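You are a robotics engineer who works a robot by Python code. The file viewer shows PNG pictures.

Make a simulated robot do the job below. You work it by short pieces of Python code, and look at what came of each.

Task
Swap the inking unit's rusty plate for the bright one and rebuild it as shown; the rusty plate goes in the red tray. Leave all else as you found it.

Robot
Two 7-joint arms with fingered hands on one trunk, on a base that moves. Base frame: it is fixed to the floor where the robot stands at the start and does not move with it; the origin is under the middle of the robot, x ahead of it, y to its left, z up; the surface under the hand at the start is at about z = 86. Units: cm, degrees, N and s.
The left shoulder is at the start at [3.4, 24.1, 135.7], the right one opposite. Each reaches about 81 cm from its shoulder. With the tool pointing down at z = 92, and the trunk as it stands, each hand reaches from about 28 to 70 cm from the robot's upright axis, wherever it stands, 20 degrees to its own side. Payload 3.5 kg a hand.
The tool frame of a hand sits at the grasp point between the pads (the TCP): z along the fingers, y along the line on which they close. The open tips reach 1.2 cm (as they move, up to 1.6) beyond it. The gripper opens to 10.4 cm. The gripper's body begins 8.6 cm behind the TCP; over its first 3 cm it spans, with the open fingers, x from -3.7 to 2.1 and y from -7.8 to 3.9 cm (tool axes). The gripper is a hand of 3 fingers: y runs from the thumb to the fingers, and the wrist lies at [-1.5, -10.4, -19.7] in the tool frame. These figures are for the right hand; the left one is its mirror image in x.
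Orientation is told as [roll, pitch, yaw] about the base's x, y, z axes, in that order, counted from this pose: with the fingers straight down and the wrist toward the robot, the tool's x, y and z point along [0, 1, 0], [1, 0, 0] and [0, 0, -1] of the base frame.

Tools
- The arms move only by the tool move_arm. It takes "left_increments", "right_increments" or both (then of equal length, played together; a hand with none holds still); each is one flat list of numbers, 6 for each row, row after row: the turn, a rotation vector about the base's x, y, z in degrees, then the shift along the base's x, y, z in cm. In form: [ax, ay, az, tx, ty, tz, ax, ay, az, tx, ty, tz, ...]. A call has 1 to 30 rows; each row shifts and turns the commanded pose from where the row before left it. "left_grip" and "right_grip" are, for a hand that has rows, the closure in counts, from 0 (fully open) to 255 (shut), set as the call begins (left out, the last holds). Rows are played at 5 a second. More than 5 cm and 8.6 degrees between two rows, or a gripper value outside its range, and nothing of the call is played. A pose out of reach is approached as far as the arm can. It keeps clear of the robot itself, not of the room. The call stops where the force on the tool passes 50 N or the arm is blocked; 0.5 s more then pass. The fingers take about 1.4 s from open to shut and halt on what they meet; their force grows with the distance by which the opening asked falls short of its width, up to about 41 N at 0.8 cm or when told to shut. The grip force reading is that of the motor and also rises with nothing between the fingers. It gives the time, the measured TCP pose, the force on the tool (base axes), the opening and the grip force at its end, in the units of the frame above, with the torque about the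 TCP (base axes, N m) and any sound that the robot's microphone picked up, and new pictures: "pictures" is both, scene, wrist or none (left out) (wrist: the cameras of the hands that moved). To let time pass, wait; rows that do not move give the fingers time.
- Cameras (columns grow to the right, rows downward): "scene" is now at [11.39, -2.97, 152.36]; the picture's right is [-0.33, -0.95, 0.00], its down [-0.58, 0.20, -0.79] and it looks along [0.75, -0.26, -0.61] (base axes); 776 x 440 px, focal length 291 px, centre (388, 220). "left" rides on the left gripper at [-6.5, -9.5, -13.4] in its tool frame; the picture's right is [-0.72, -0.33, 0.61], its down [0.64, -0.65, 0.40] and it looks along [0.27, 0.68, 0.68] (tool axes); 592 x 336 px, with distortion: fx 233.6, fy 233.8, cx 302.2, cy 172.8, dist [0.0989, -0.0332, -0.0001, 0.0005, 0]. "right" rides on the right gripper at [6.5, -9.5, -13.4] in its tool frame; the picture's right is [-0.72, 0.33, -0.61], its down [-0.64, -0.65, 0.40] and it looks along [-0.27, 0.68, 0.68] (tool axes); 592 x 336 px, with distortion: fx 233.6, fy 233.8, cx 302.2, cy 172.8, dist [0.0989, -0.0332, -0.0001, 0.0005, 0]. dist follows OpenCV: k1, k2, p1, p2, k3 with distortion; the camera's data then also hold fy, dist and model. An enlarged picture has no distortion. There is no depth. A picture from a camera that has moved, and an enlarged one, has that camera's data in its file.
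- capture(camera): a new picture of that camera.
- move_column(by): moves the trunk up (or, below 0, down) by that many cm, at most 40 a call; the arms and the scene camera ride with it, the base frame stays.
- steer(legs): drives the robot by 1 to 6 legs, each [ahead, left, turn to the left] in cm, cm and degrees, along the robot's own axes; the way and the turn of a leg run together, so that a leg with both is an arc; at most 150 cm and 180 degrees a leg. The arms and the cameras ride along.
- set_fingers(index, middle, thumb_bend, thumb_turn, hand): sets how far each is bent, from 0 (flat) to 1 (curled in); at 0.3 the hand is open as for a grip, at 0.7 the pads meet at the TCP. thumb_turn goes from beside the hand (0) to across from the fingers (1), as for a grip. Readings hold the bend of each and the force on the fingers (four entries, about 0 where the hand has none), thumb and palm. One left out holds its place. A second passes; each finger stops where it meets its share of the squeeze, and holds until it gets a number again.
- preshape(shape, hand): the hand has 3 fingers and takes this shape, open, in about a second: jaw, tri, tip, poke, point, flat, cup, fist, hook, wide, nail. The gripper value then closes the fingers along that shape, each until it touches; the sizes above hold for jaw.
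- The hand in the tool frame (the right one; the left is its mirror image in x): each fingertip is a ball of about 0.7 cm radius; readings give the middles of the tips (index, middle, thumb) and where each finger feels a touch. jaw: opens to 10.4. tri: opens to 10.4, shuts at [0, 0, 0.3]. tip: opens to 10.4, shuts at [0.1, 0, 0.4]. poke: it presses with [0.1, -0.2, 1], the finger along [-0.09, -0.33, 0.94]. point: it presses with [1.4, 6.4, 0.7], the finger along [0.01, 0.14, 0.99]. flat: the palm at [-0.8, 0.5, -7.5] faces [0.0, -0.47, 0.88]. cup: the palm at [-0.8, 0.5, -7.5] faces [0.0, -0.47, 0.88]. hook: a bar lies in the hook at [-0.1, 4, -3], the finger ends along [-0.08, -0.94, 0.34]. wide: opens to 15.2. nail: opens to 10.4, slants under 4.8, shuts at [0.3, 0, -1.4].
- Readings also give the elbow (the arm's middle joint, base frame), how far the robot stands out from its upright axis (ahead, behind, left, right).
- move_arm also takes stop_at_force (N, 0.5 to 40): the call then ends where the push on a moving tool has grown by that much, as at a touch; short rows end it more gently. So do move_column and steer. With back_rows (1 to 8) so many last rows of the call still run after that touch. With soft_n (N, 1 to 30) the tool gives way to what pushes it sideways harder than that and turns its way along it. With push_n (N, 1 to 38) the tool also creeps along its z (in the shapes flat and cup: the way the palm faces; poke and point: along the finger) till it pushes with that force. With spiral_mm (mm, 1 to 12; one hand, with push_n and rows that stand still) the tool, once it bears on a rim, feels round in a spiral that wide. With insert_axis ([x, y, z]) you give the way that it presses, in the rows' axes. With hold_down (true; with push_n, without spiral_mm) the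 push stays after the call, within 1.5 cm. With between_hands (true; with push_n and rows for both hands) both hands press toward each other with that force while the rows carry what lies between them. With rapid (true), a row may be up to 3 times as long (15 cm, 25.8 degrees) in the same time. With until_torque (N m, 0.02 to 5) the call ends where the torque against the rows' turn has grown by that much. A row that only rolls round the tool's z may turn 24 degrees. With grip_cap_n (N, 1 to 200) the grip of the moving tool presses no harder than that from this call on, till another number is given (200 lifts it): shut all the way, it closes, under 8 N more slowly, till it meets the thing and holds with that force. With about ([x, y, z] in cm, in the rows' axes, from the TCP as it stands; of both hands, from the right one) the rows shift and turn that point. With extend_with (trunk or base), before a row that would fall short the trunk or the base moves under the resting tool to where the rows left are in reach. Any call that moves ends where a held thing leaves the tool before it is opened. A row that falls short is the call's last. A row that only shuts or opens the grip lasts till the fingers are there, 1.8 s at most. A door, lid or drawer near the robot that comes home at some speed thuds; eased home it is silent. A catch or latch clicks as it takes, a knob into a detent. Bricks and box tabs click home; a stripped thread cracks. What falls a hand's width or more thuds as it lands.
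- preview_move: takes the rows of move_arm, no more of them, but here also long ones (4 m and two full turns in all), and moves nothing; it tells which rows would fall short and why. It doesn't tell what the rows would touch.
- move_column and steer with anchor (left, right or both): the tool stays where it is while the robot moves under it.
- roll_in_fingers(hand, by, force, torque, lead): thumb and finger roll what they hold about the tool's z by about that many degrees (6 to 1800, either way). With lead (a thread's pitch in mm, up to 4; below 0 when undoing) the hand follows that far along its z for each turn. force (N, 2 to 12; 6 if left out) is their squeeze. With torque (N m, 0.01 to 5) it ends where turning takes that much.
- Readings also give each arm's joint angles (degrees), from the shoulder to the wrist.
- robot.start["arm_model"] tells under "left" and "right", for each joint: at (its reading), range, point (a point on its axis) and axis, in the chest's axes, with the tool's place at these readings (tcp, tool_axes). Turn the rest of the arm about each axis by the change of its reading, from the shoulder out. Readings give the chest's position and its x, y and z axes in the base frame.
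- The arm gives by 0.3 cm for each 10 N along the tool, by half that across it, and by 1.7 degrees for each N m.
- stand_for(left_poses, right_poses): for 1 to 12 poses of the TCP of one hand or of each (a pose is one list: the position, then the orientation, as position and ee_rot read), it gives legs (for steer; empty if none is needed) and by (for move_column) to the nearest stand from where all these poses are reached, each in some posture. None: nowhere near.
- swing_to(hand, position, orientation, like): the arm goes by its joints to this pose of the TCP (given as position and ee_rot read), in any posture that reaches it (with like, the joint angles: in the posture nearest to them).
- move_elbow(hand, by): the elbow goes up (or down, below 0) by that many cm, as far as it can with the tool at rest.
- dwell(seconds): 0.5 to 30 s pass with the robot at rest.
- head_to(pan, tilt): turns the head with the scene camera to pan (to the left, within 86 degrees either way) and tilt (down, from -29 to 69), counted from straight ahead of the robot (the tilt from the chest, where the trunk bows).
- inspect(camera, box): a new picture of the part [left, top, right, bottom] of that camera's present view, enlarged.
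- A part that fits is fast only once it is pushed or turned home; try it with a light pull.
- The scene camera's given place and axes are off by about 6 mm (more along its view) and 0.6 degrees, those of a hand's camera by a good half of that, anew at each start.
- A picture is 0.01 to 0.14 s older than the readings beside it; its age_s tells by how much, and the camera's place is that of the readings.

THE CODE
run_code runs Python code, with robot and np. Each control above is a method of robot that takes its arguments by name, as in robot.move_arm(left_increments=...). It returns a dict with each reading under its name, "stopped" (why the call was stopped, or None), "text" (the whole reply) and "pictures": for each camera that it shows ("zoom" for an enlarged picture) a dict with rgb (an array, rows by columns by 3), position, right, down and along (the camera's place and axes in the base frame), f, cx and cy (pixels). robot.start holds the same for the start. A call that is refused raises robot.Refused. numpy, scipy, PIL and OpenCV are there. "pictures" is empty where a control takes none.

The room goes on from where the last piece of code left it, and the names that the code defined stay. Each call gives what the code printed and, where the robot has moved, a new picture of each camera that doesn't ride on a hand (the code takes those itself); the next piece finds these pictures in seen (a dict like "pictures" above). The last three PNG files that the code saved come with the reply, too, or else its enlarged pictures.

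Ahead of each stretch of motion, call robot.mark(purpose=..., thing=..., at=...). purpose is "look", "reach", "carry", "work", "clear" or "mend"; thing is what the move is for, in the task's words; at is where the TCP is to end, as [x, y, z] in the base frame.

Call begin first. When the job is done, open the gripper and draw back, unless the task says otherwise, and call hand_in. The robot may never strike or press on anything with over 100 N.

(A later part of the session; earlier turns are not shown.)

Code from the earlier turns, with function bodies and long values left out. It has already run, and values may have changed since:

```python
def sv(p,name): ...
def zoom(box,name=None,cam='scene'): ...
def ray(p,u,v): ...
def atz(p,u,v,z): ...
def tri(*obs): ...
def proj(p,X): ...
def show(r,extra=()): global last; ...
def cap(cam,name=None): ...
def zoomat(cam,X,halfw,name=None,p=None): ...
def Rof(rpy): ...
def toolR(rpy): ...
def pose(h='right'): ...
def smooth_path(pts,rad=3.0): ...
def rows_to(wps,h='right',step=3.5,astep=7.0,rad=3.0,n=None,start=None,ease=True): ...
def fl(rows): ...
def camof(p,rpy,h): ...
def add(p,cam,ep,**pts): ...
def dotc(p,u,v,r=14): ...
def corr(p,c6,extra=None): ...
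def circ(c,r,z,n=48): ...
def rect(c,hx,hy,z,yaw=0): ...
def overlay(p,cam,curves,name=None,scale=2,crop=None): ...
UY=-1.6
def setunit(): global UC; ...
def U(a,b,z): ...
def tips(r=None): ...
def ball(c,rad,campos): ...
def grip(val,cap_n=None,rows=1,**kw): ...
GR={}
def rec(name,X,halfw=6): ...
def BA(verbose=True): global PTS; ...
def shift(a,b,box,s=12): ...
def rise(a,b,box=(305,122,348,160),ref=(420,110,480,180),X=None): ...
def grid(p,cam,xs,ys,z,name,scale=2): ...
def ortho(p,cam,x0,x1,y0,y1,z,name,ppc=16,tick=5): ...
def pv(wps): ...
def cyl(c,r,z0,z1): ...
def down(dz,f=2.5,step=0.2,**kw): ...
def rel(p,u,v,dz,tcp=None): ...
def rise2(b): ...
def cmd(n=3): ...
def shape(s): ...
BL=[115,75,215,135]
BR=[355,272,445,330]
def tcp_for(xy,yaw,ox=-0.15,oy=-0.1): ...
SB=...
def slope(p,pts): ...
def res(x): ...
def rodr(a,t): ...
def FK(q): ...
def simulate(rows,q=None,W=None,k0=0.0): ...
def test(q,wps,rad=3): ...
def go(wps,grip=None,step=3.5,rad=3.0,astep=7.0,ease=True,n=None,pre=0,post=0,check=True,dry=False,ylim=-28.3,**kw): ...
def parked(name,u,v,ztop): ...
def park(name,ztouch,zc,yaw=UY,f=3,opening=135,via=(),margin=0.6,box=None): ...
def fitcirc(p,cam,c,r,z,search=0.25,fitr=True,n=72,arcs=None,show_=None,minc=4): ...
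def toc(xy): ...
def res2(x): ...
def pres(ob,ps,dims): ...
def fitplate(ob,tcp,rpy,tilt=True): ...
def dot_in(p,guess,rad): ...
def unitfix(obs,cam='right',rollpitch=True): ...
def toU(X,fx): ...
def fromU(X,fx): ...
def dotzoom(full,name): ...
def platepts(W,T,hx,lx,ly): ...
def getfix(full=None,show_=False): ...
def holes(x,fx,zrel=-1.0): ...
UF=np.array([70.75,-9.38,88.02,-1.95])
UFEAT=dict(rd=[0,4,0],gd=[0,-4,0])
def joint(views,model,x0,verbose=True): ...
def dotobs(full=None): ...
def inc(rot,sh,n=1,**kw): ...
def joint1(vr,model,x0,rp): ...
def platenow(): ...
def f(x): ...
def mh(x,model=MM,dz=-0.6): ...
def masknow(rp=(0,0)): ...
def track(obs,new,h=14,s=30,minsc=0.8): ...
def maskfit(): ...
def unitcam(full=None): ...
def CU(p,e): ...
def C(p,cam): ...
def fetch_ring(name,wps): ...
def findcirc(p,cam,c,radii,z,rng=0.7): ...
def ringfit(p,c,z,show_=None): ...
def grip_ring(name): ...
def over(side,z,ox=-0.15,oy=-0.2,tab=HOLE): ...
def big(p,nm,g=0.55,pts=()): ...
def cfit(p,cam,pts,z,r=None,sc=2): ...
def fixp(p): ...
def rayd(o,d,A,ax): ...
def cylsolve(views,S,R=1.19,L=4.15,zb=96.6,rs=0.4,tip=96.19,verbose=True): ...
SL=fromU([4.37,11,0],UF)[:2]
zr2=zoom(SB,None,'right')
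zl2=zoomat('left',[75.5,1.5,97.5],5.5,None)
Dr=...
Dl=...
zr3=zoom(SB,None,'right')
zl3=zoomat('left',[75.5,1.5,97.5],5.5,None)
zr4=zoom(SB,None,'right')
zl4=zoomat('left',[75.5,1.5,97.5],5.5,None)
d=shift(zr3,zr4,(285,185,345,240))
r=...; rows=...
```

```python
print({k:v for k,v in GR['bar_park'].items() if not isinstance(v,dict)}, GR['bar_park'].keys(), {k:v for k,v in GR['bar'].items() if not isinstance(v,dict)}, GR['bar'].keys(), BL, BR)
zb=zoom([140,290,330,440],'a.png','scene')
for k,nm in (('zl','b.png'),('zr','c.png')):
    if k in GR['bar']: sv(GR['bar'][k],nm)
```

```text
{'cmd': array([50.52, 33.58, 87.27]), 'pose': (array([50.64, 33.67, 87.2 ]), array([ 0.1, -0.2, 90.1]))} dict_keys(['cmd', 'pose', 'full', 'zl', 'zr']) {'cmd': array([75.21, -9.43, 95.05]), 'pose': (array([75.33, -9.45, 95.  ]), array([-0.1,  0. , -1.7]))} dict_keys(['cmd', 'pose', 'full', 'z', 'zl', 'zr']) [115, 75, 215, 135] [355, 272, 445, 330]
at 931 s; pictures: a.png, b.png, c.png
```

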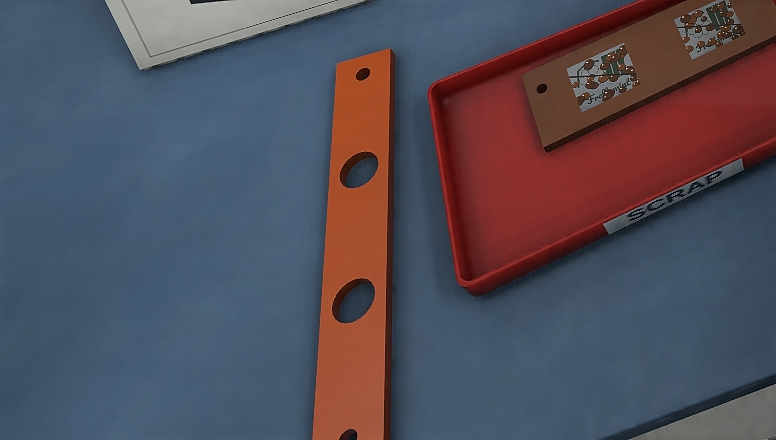

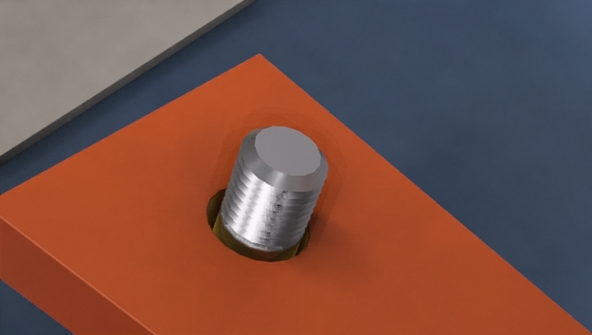

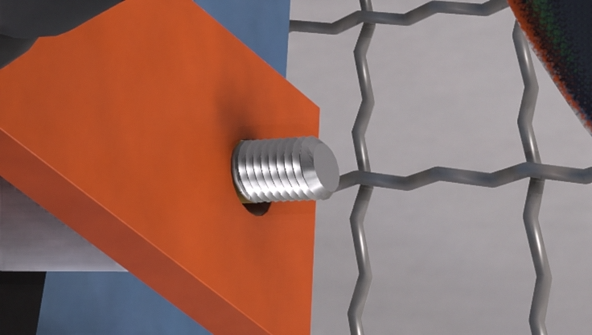

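```python
robot.mark(purpose='clear',thing='left spacer',at=[75.76,1.95,100])
grip(125,rows=3)
robot.mark(purpose='reach',thing='orange bar',at=[50.5,33.6,87.27])
c=cmd()
W=[([c[0],c[1],100.0],UY),([66,2.5,100.0],10),([54,20,98],65),([50.5,33.6,93.5],90),([50.5,33.6,90.0],90)]
go(W,rad=2.5,step=3.5,astep=8,post=1)
full=cap('right','a.png'); print(cmd())
```

```text
t: 933.0 | stopped: None | position: [75.8, 2.03, 93.16] | ee_rot: [-0.1, -0.2, -1.7] | contact_force: [-0.9, 0.6, 1.3] | moment: [0.0, 0.01, 0.0] | opening: 5.15 | grip_force: 0.0 | finger forces: [0.1, 0.1, 0.0, 0.0, 0.0, 0.0] | fingertips: [[0.58, 3.48, 0.35], [-1.09, 3.26, 0.43], [0.05, -3.51, 0.36]] | joint angles: [55.0, 6.8, -39.8, 61.1, 13.8, -68.6, 34.4] | elbow: [40.29, -11.86, 110.48] | stands out: [71.5, 24.0, 56.6, 33.2]
   >> right joints allow a turn about the tool's z of: [50.0, -60.0]
elbow ymin -17.4 zmin 106.8 wrist ymin -0.4 q end [ 50. -14. -62.  63.  53. -64. -32.]
t: 937.9 | stopped: None | position: [50.58, 33.66, 89.95] | ee_rot: [-0.1, 0.2, 89.6] | contact_force: [0.6, 0.6, -0.9] | moment: [0.03, -0.06, 0.02] | opening: 5.13 | grip_force: 0.1 | finger forces: [0.0, 0.1, 0.0, 0.0, 0.0, 0.0] | fingertips: [[0.58, 3.48, 0.35], [-1.09, 3.26, 0.43], [0.05, -3.51, 0.36]] | joint angles: [60.1, -10.3, -78.2, 62.7, 66.5, -54.8, -24.8] | elbow: [40.42, -2.32, 111.88] | stands out: [49.0, 24.0, 56.6, 30.2]
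   >> right joints allow a turn about the tool's z of: [70.0, -30.0]
[50.51 33.63 89.97]
at 938 s; pictures: scene, a.png
```

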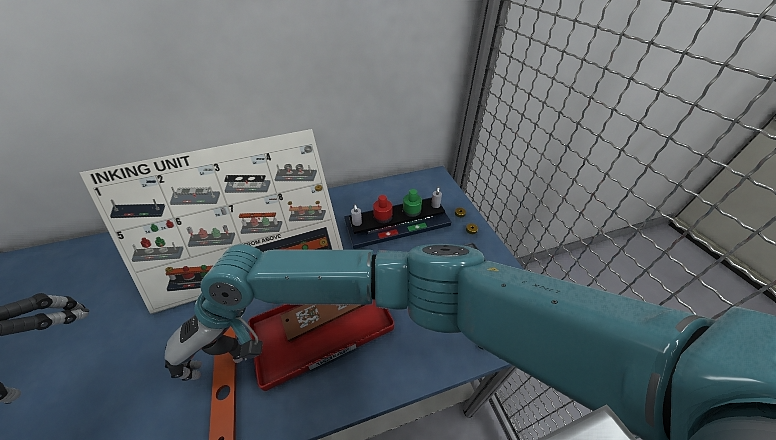

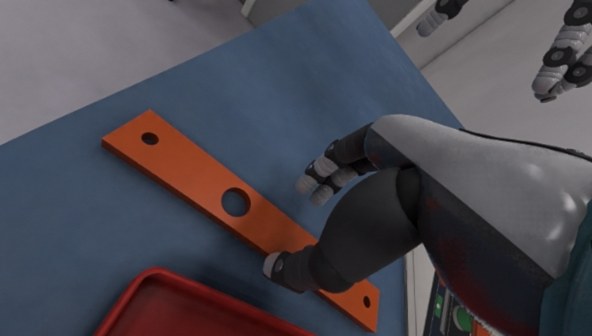

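```python
zA=fixp(zoom([105,110,195,165],None,'right')); zB=fixp(zoom([330,278,410,326],None,'right'))
big(zA,'a.png',0.7); big(zB,'b.png',0.7)
q=C(fixp(full),'right'); A=atz(q,149.5,138,87.38); B=atz(q,367,302,87.38); print(A,B)
fa=fitcirc(zA,'right',A,0.5,87.38,0.2); fb=fitcirc(zB,'right',B,0.5,87.38,0.2); print(fa,fb,(fa[0]+fb[0])/2,np.linalg.norm(fa[0]-fb[0]),np.degrees(np.arctan2(*(fb[0]-fa[0])[::-1])))
sv(GR['bar_park']['full'],'c.png')
```

```text
[39.47 33.31 87.38] [61.31 33.31 87.38]
(array([39.52, 33.3 ]), np.float64(0.47329500492072224), 72) (array([61.28, 33.31]), np.float64(0.473107743178895), 72) [50.4 33.3] 21.761333523595997 0.02320440524498136
at 938 s; pictures: scene, a.png, b.png, c.png
```

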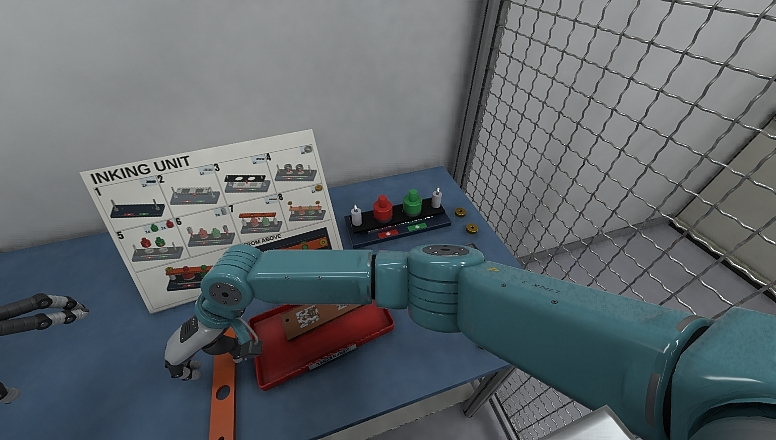

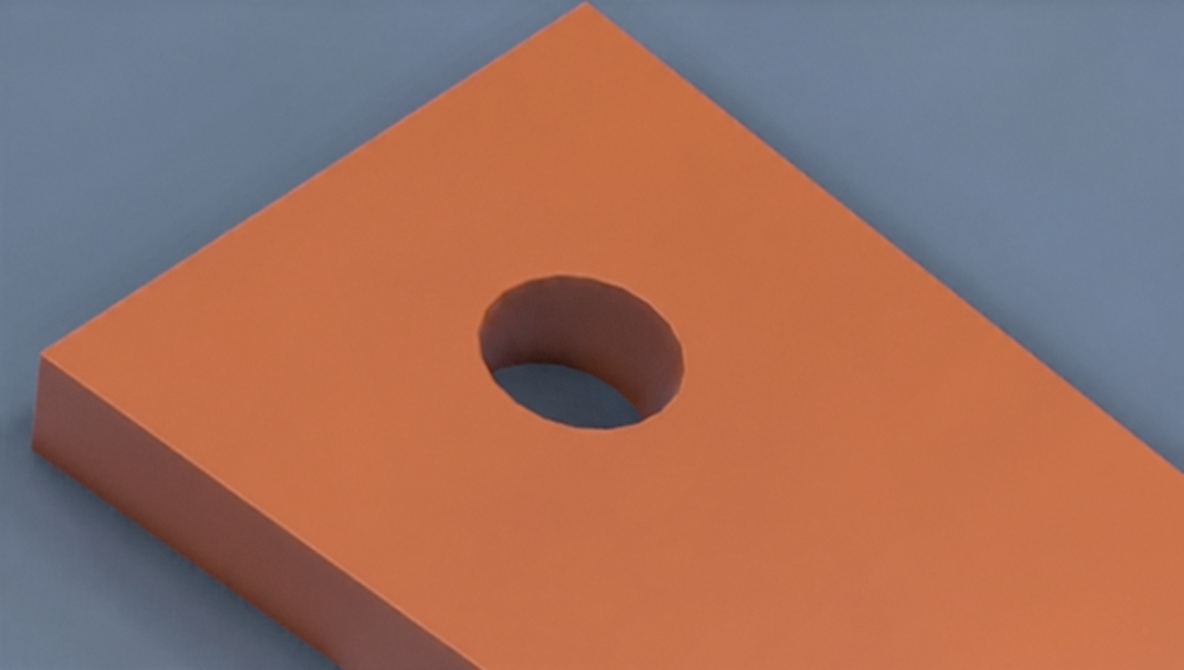

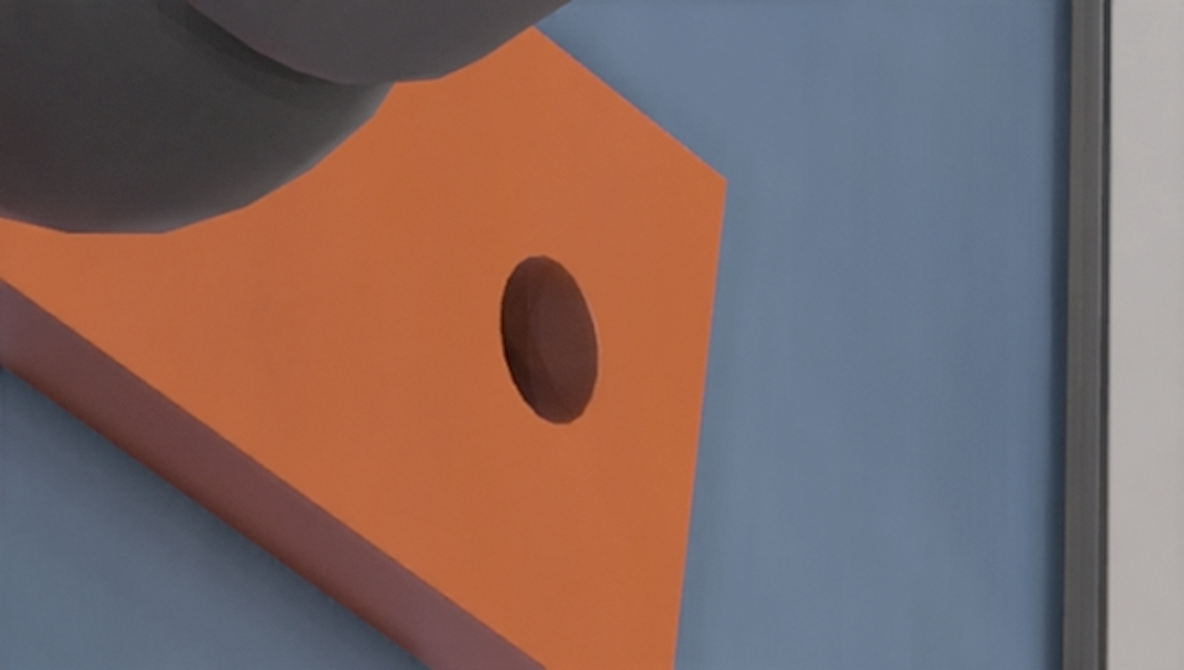

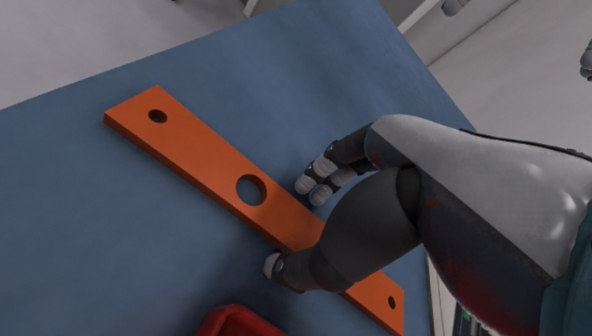

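```python
r=go([([50.5,33.58,87.27],90)],step=0.9,stop_at_force=4); print(cmd())
r=grip(255,14,rows=9); print(r['right_touch'],cmd())
zl_=zoom(BL,'a.png','right'); zr_=zoom(BR,'b.png','right'); cap('right','c.png')
```

```text
t: 939.3 | stopped: None | position: [50.48, 33.58, 87.09] | ee_rot: [0.3, 0.0, 90.1] | contact_force: [-0.4, -0.5, 2.6] | moment: [0.05, 0.0, 0.03] | opening: 5.15 | grip_force: 0.0 | finger forces: [0.4, 1.3, 0.1, 0.1, 0.1, 0.0] | fingertips: [[0.58, 3.48, 0.35], [-1.09, 3.26, 0.43], [0.05, -3.51, 0.36]] | joint angles: [62.2, -10.9, -85.9, 57.7, 74.5, -47.8, -27.8] | elbow: [40.41, -1.57, 112.26] | stands out: [49.0, 24.0, 56.6, 30.2]
   >> right joints allow a turn about the tool's z of: [80.0, -20.0]
[50.49 33.59 87.24]
t: 941.5 | stopped: None | position: [50.47, 33.56, 87.12] | ee_rot: [0.4, -0.1, 90.2] | contact_force: [-0.5, 0.0, 0.4] | moment: [0.06, 0.01, 0.0] | opening: 2.97 | grip_force: 13.9 | finger forces: [10.5, 5.0, 0.0, 0.1, 13.6, 0.0] | fingertips: [[0.59, 2.15, 0.4], [-1.09, 2.17, 0.38], [0.01, -2.37, 0.36]] | joint angles: [62.1, -10.8, -85.7, 57.7, 74.5, -47.9, -27.9] | elbow: [40.41, -1.57, 112.26] | stands out: [49.0, 24.0, 56.6, 30.2]
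   >> right joints allow a turn about the tool's z of: [80.0, -20.0]
[[0.59, 1.87, 0.47], [-1.12, 1.63, 0.35], [0.02, -1.93, 0.27]] [50.49 33.58 87.25]
at 942 s; pictures: scene, a.png, b.png, c.png
```

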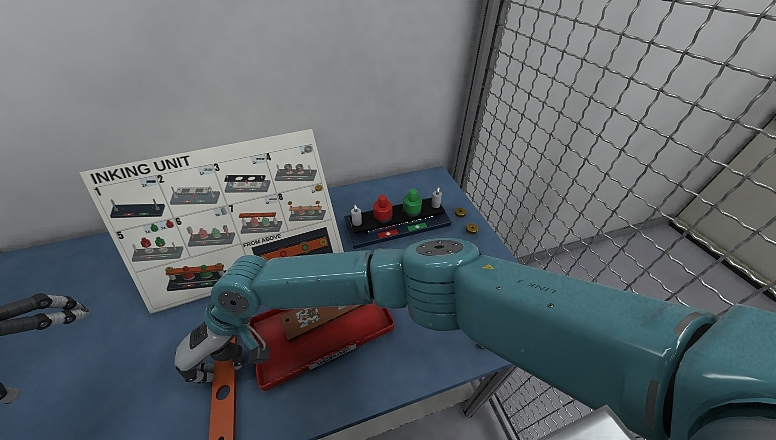

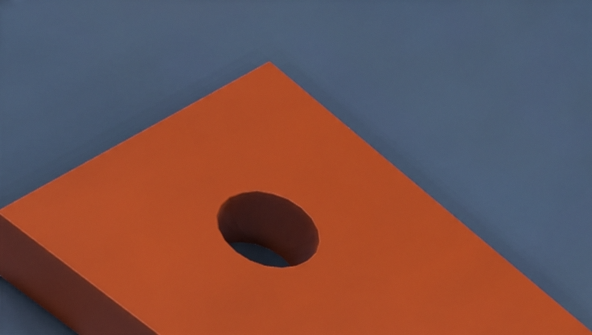

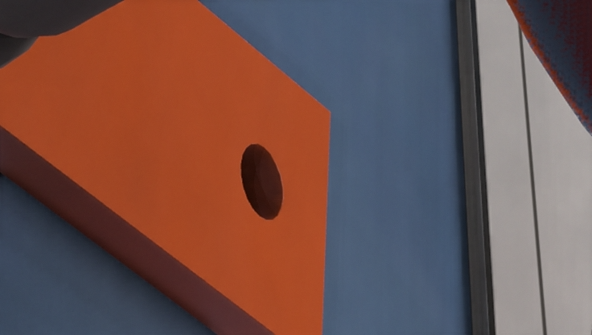

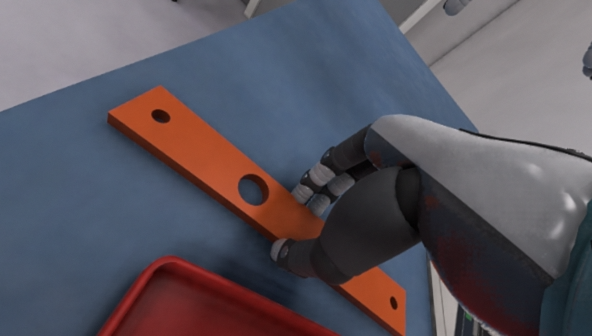

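```python
robot.mark(purpose='carry',thing='orange bar',at=[75.21,-9.43,95.05])
c=cmd()
go([([c[0],c[1],91.5],90)],step=1.2)
zl1_=zoom(BL,'a.png','right'); zr1_=zoom(BR,'b.png','right')
print(shift(zl_,zl1_,(205,180,330,280)),shift(zr_,zr1_,(230,135,295,230)))
```

```text
elbow ymin -2.7 zmin 112.6 wrist ymin 23.1 q end [ 66.  -9. -85.  65.  73. -52. -21.]
t: 942.9 | stopped: None | position: [50.54, 33.47, 91.32] | ee_rot: [-0.2, 0.2, 90.1] | contact_force: [-0.2, 0.8, -2.2] | moment: [0.02, 0.01, 0.01] | opening: 2.95 | grip_force: 14.0 | finger forces: [8.8, 4.7, 0.1, 0.0, 13.4, 0.1] | fingertips: [[0.53, 2.09, 0.37], [-1.09, 2.17, 0.38], [0.01, -2.37, 0.36]] | joint angles: [66.0, -8.8, -84.4, 65.3, 72.8, -52.0, -21.3] | elbow: [41.55, -3.01, 114.2] | stands out: [49.0, 24.0, 56.6, 30.1]
   >> right joints allow a turn about the tool's z of: [80.0, -30.0]
(array([ 4.83, -4.77]), np.float32(0.9398563)) (array([-4.86,  2.96]), np.float32(0.99077654))
at 943 s; pictures: scene, a.png, b.png
```

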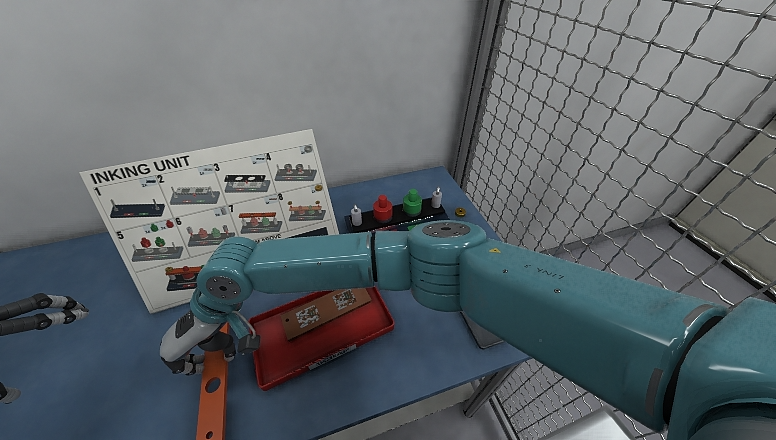

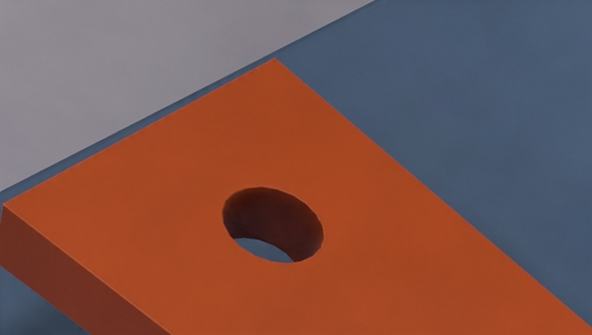

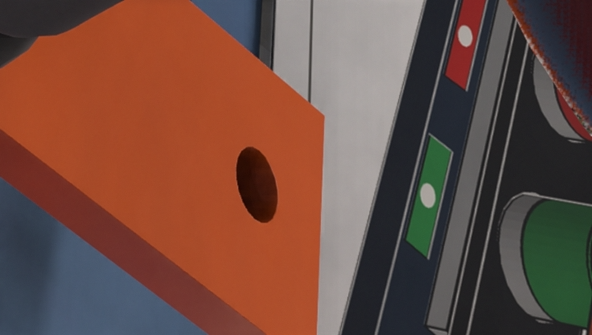

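```python
c=cmd()
W=[([c[0],c[1],94.5],90),([54,20,98.5],70),([66,0,99.6],15),([75.21,-9.40,99.6],-1.7),([75.21,-9.40,98.1],-1.7)]
go(W,rad=2.5,step=2.8,astep=6,post=1); print(cmd())
zl2_=zoom(BL,'a.png','right'); zr2_=zoom(BR,'b.png','right'); full=cap('right','c.png')
print(shift(zl1_,zl2_,(205,180,330,280)),shift(zr1_,zr2_,(230,135,295,230)))
```

```text
elbow ymin -26.3 zmin 114.6 wrist ymin -10.7 q end [ 71.  34. -69.  73.  45. -63.  43.]
t: 949.2 | stopped: None | position: [75.16, -9.36, 98.04] | ee_rot: [0.0, -0.4, -1.4] | contact_force: [-0.5, 0.0, -0.6] | moment: [-0.02, -0.05, 0.0] | opening: 3.06 | grip_force: 13.9 | finger forces: [8.7, 5.2, 0.0, 0.0, 14.0, 0.0] | fingertips: [[0.59, 2.07, 0.39], [-1.05, 2.07, 0.23], [-0.01, -2.52, 0.25]] | joint angles: [72.1, 34.3, -71.6, 73.6, 45.8, -61.2, 44.3] | elbow: [40.48, -24.78, 118.6] | stands out: [70.1, 24.0, 56.6, 46.2]
   >> right joints allow a turn about the tool's z of: [70.0, -60.0]
[75.23 -9.42 98.04]
(array([-8.62,  2.92]), np.float32(0.95878494)) (array([-1.03, -1.65]), np.float32(0.98698455))
at 949 s; pictures: scene, a.png, b.png, c.png
```

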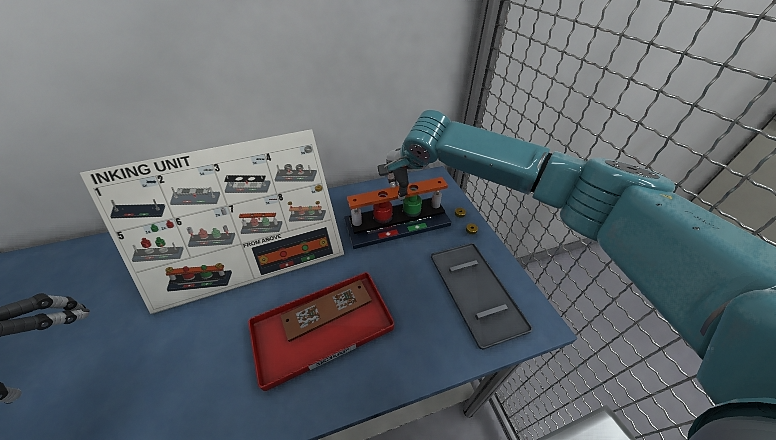

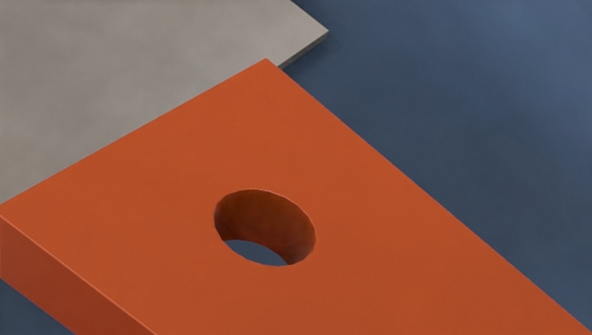

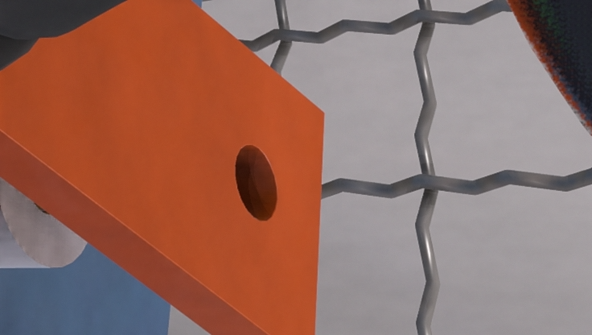

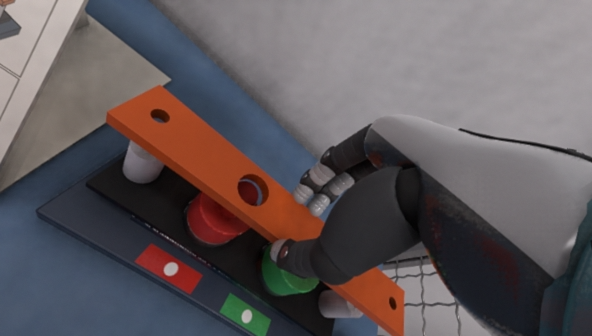

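```python
zlL=zoomat('left',[75.5,1.5,96.8],4.5,None); zlR=zoomat('left',[74.8,-20.5,96.8],5,None); zlD=zoomat('left',[70.75,-9.4,88.0],6,None)
big(zlL,'a.png',0.8); big(zlR,'b.png',0.8); zsc=zoom([335,160,465,240],'c.png','scene')
print(UFEAT)
```

```text
{'rd': [0, 4, 0], 'gd': [0, -4, 0], 'hL': [5.59, 8, 0.97], 'hR': [5.59, -8, 0.97], 'sL': [4.37, 11.0, 8.17], 'sR': [4.37, -10.98, 8.17]}
at 949 s; pictures: a.png, b.png, c.png
```

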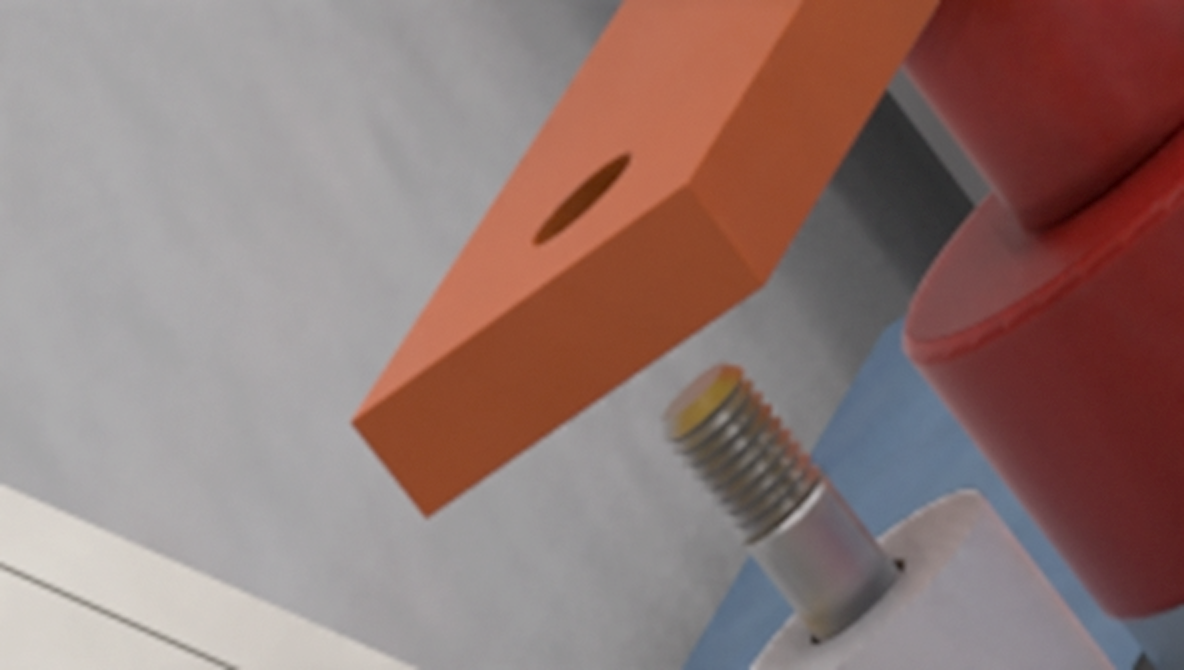

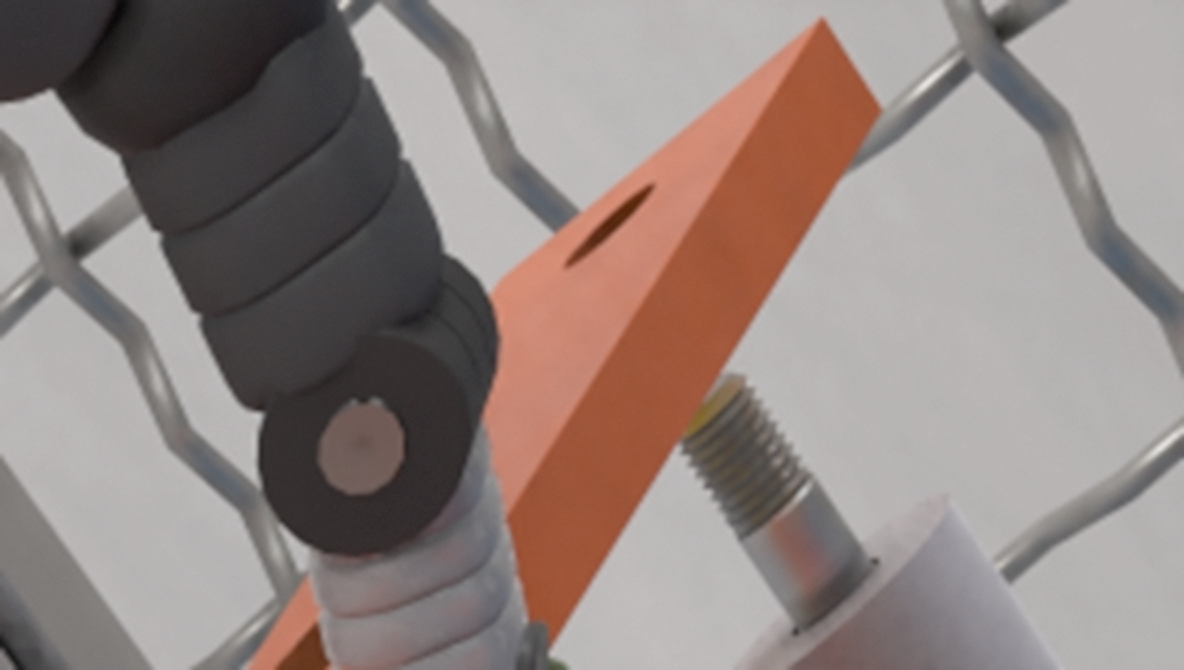

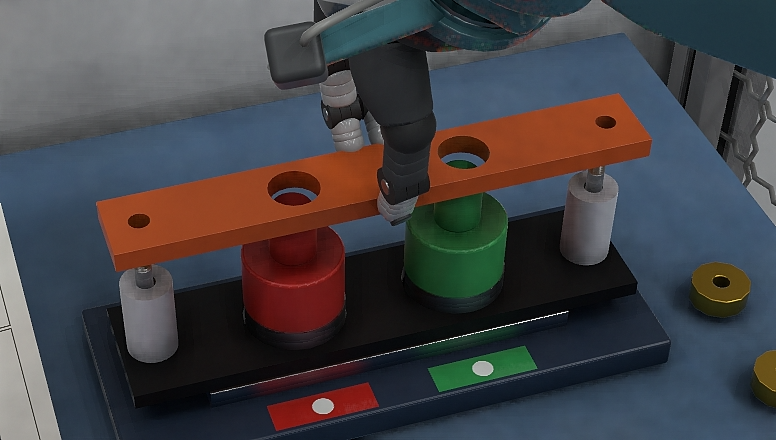

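```python
def barmodel(W,Lh,T): return dict(bL=[0,11,0],bR=[0,-11,0],fl=[W,Lh,0],nl=[-W,Lh,0],fr=[W,-Lh,0],nr=[-W,-Lh,0],flb=[W,Lh,-T],nlb=[-W,Lh,-T],nrb=[-W,-Lh,-T])
def holec(p,cam,u,v,z):
    q=C(p,cam); c,r,n=fitcirc(p,cam,atz(q,u,v,z),0.48,z,0.15); uv=proj(q,[*c,z]); return uv
hl_=holec(zl2_,'right',265,227,98.1); hr_=holec(zr2_,'right',256,183,98.1); print(hl_,hr_)
vr=dotobs(full)+[(zl2_,'bL',*hl_,1),(zl2_,'fl',267,58.5,1.5),(zr2_,'bR',*hr_,1),(zr2_,'fr',324,114,1.5)]
vl=[(zlL,n,u/2,v/2,1.2) for n,u,v in [('bL',582,198),('fl',352,421),('nl',690,184),('flb',428,518),('nlb',765,284),('sL',700,397)]]+[(zlR,n,u/2,v/2,1.2) for n,u,v in [('bR',609,225),('nr',822,17),('nrb',880,108),('sR',706,406)]]
vs=[(zsc,n,u,v,1.2) for n,u,v in [('bL',138.5,220.5),('bR',606,121.5),('fl',96,202),('nl',114,256),('fr',619,93),('nr',651,139),('rd',323,406),('gd',483,368)]]
big(zlD,'a.png',0.8)
for W,Lh,T in ((1.7,12.5,1.0),(1.7,12.6,0.9),(1.7,12.7,0.9)):
    x=joint([('right',vr),('left',vl),('scene',vs)],barmodel(W,Lh,T),np.array([4.37,0,10.1,0,0,0]))
```

```text
[265.73 227.64] [256.26 182.56]
pose [ 4.15 -0.    9.97  0.27  0.02 -0.8 ] sd [0.02 0.02 0.02 0.08 0.08 0.43] 
 res [ 0.2  0.4 -0.1 -0.6  0.9 -0.4 -4.5  0.5 -0.1 -0.5  0.3  3.   0.7 -0.5  1.2 -1.9 -2.8  0.5  2.  -0.5 -0.9  3.3 -0.4  0.6  0.7 -1.3 -1.5  0.1 -0.2
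  2.6  0.5 -1.   0.1 -0.  -0.5  0.4  0.   0.6 -0.6 -2.1  0.3  1.   0.4 -0.9  0.2  0.3  0.   0.2]
pose [ 4.15 -0.02  9.95  0.41  0.07 -0.59] sd [0.02 0.02 0.02 0.08 0.08 0.4 ] 
 res [ 0.2 -0.2 -0.2  0.1  1.1  1.3 -9.7 -2.4 -0.8 -1.2  2.1  4.8  3.5 -1.3  2.3  0.2 -1.7  2.3 -0.1 -2.6 -3.   0.6  0.2  0.4  1.   1.  -0.1  0.4 -1.4
 -1.2  0.2 -0.6  1.1  0.2 -1.1  0.7 -0.8  1.3 -1.4 -1.7  1.1  1.1  1.3 -1.1  0.2 -0.3 -0.4 -0.3]
pose [ 4.14 -0.04  9.95  0.58  0.19 -0.5 ] sd [0.02 0.02 0.02 0.08 0.08 0.44] 
 res [  0.3  -0.5  -0.3   0.3   1.1   2.3 -15.4  -6.7  -0.8  -1.7   4.2   6.4   5.   -3.8   2.1   0.6  -2.2   2.4  -0.3  -2.3  -3.5   0.6   0.5   0.3
   0.4   2.5   0.3   0.2  -1.1  -1.6   0.   -0.5   2.    0.2  -1.5   0.9  -1.8   1.8  -2.2  -1.3   2.1   1.2   2.4  -1.3   0.3  -0.6  -0.6  -0.5]
at 949 s; pictures: a.png
```

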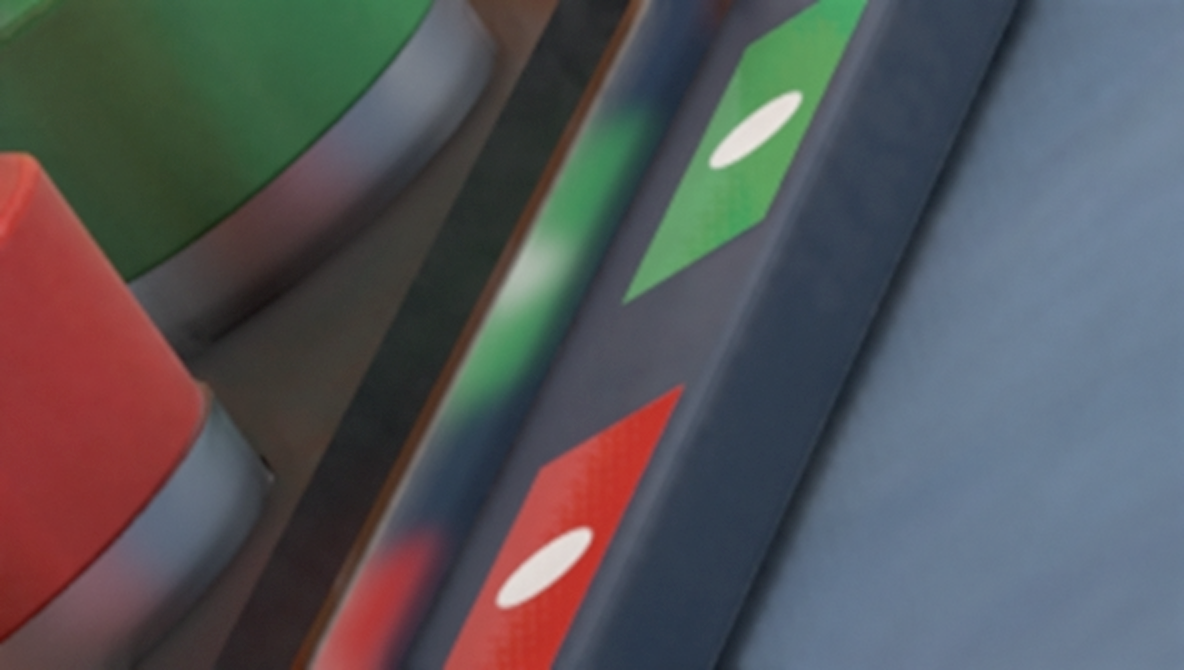

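```python
BM=barmodel(1.67,12.48,0.98)
vl2=vl+[(zlD,'rd',544/2,568/2,1.2),(zlD,'gd',756/2,129/2,1.2)]
x=joint([('right',vr),('left',vl2),('scene',vs)],BM,np.array([4.37,0,10.1,0,0,0]))
d=Rof([0,0,UF[3]]).apply([4.37-x[0],-x[1],0]); print(d); assert np.abs(d).max()<0.3
rows=[[0,0,0,d[0]*0.9,d[1],-0.05]]+[[0,0,0,0,0,-0.15]]*4
r=robot.move_arm(right_increments=fl(np.array(rows)),stop_at_force=2.5); show(r); print(cmd())
def barpics():
    global zl3_,zr3_,full,zlL3,zlR3,zsc3
    zl3_=zoom(BL,None,'right'); zr3_=zoom(BR,None,'right'); full=cap('right')
    zlL3=zoomat('left',[75.5,1.5,96.8],4.5,None); zlR3=zoomat('left',[74.8,-20.5,96.8],5,None); zsc3=zoom([335,160,465,240],None,'scene')
    big(zlL3,'a.png',0.8); big(zlR3,'b.png',0.8); sv(zsc3,'c.png')
    print(shift(zl2_,zl3_,(205,180,330,280)),shift(zr2_,zr3_,(230,135,295,230)))
barpics()
```

```text
pose [ 4.13 -0.01  9.96  0.22  0.03 -1.1 ] sd [0.03 0.02 0.03 0.1  0.09 0.63] 
 res [-0.2  0.4  0.4 -0.9  0.8 -0.9 -4.7  1.5 -0.  -0.2 -0.   4.   0.9 -0.3  3.8 -4.3 -4.4  2.2  3.5 -4.3 -3.7  3.5 -1.3 -0.4  1.7 -2.8 -2.4  0.6 -1.9
  2.  -0.3 -2.7  1.9  1.2  1.6  1.1 -0.1  0.  -0.2  0.4  0.3  0.7 -0.6 -2.4  0.5  1.2  0.1 -1.   0.1  0.2 -0.  -0. ]
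[0.24 0.   0.  ]
t: 950.6 | stopped: None | position: [75.48, -9.55, 97.49] | ee_rot: [-0.1, -0.4, -1.5] | contact_force: [-0.1, -0.5, -1.8] | moment: [0.02, 0.0, 0.01] | opening: 3.14 | grip_force: 14.0 | finger forces: [8.5, 5.0, 0.0, 0.0, 13.7, 0.0] | fingertips: [[0.59, 2.07, 0.39], [-1.05, 2.07, 0.23], [0.13, -2.57, 0.36]] | joint angles: [71.7, 33.5, -71.6, 71.8, 45.7, -60.2, 43.8] | elbow: [40.41, -24.4, 118.59] | stands out: [70.4, 24.0, 56.6, 45.8]
   >> right joints allow a turn about the tool's z of: [70.0, -60.0]
[75.47 -9.43 97.41]
Traceback (most recent call last):
  File "code172", line 13, in <module>
    barpics()
    ~~~~~~~^^
  File "code172", line 12, in barpics
    print(shift(zl2_,zl3_,(205,180,330,280)),shift(zr2_,zr3_,(230,135,295,230)))
                                             ~~~~~^^^^^^^^^^^^^^^^^^^^^^^^^^^^^
  File "code29", line 6, in shift
    return np.array([i-s+f(m[j,i-1],m[j,i],m[j,i+1]),j-s+f(m[j-1,i],m[j,i],m[j+1,i])]),m.max()
                                                                           ~^^^^^^^
IndexError: index 25 is out of bounds for axis 0 with size 25
at 951 s; pictures: scene, a.png, b.png, c.png
```

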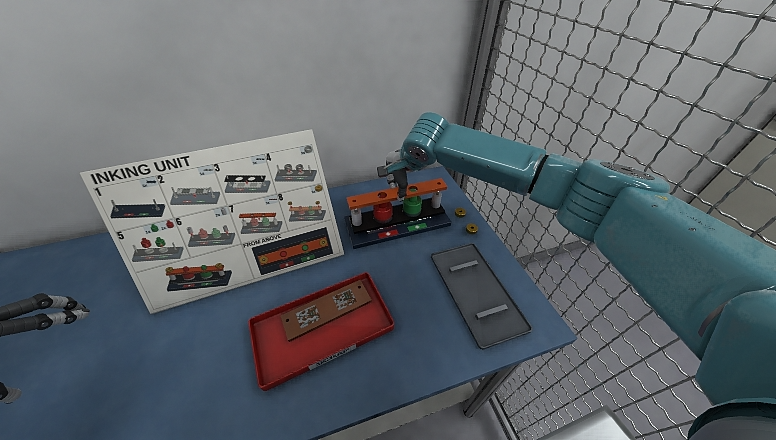

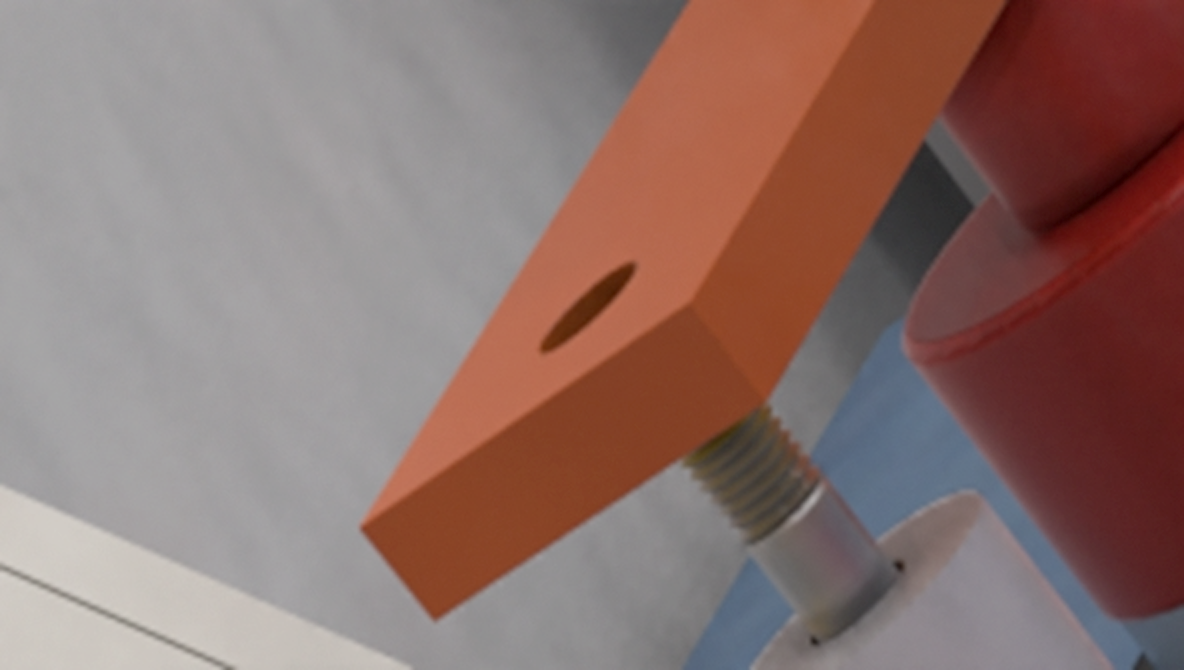

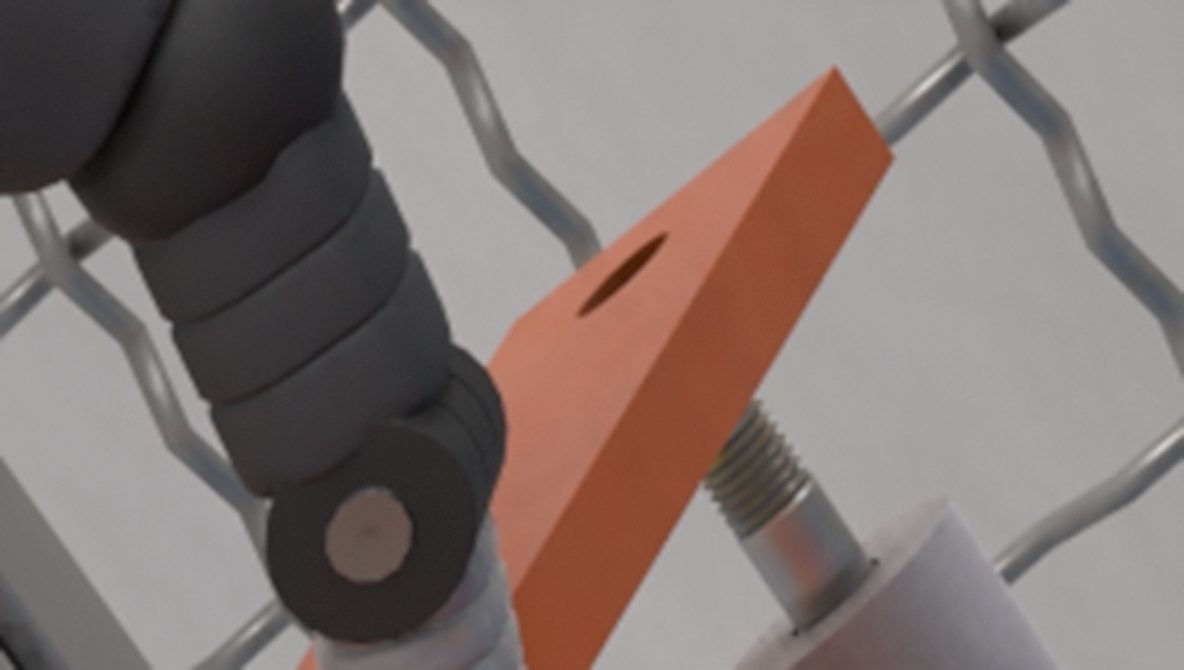

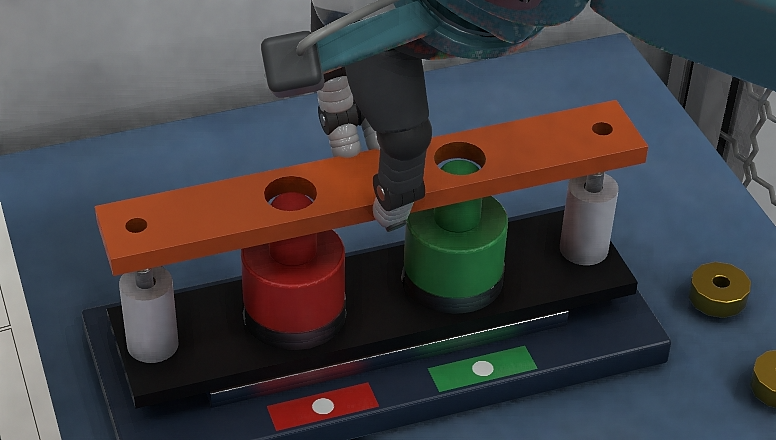

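```python
sv(zl3_,'a.png'); sv(zr3_,'b.png'); zm=zoom([200,150,330,260],None,'right'); big(zm,'c.png',0.7)
```

```text
at 951 s; pictures: a.png, b.png, c.png
```

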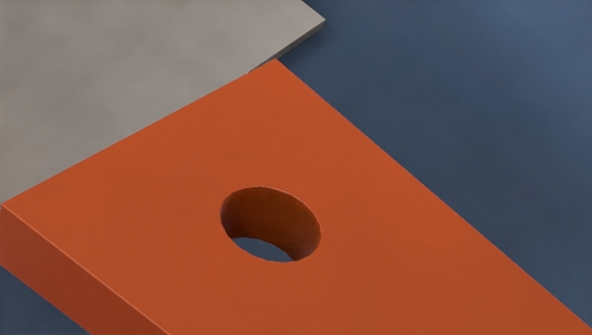

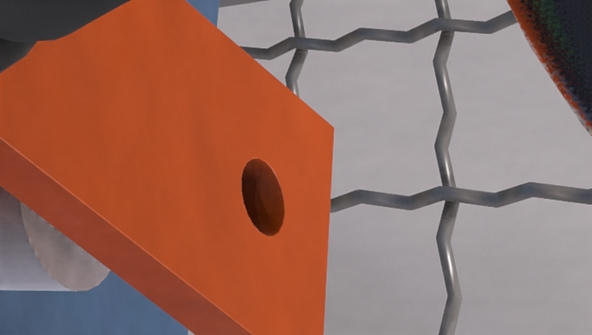

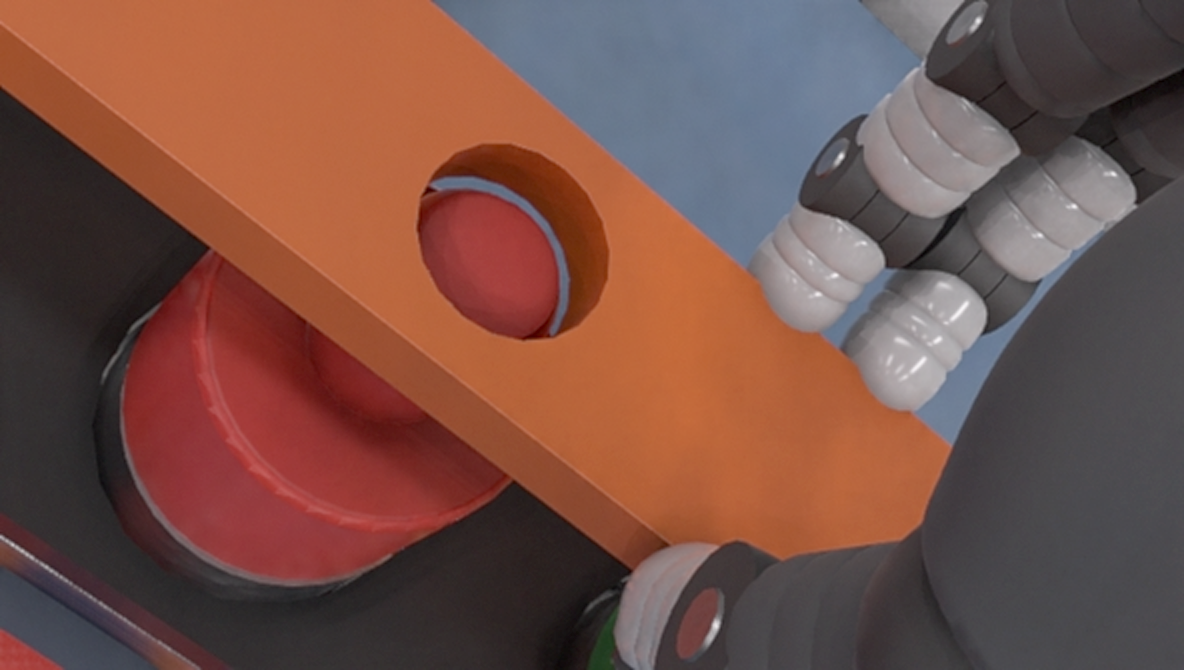

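```python
BM=barmodel(1.7,12.48,1.0)
hl_=holec(zl3_,'right',271,224,97.4); hr_=holec(zr3_,'right',263,197,97.4); print(hl_,hr_)
vr=dotobs(full)+[(zl3_,'bL',*hl_,1),(zl3_,'fl',276,59,2),(zl3_,'nl',2,205,2),(zr3_,'bR',*hr_,1),(zr3_,'fr',334,128,2)]
vl=[(zlL3,n,u/2,v/2,1.2) for n,u,v in [('bL',588,307),('fl',361,526),('nl',692,303),('flb',436,620),('nlb',767,400),('sL',700,397)]]+[(zlR3,n,u/2,v/2,1.2) for n,u,v in [('bR',622,274),('nr',835,66),('nrb',894,156),('sR',706,406)]]
vs=[(zsc3,n,u,v,1.2) for n,u,v in [('bL',136,225),('bR',602.5,128.5),('fl',95,207),('nl',111,261),('fr',616,100),('nr',647,146),('rd',323,406),('gd',483,368)]]
x=joint([('right',vr),('left',vl),('scene',vs)],BM,np.array([4.37,0,9.4,0,0,0]))
def ends(x): 
    Rm=Rof([x[4],x[5],x[3]]); return [Rm.apply([0,s*11,-1])+x[:3]-[4.37,s*11,8.17] for s in (1,-1)]
print(ends(x))
x=joint([('right',vr),('left',vl)],BM,np.array([4.37,0,9.4,0,0,0])); print(ends(x))
```

```text
[271.59 224.38] [263.09 196.84]
pose [ 4.44  0.07  9.43 -0.7  -0.75 -1.3 ] sd [0.02 0.02 0.02 0.08 0.09 0.43] 
 res [ 0.   0.5  0.1 -0.6 -0.4  0.  -3.   0.8  3.3 -1.6  0.1 -0.1  0.   2.5  0.5 -0.5  0.9 -2.3 -1.9  0.6  1.7 -0.7 -0.5  3.6 -0.5  0.8  1.  -1.6 -1.2
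  0.3 -0.6  2.9  0.6 -1.3  0.1  0.5 -0.3  0.   0.1  0.3 -0.3 -2.1  0.5  0.4  0.1 -0.8  0.   0.3 -0.2  0.5]
[array([0.23, 0.05, 0.12]), array([-0.04,  0.05,  0.4 ])]
pose [ 4.45  0.06  9.43 -0.71 -0.74 -1.07] sd [0.02 0.02 0.02 0.09 0.09 0.45] 
 res [-0.   0.6  0.1 -0.7 -0.3  0.  -3.1  1.   3.4 -1.8  0.2 -0.1 -0.1  2.5  0.4 -0.5  1.  -2.1 -2.2  0.4  2.  -0.5 -0.7  3.3 -0.3  0.9  1.  -1.5 -1.3
  0.2 -0.6  2.7  0.6 -1.2]
[array([0.23, 0.05, 0.12]), array([-0.04,  0.05,  0.4 ])]
at 951 s; pictures: 1736_zoom.png, 1737_zoom.png
```

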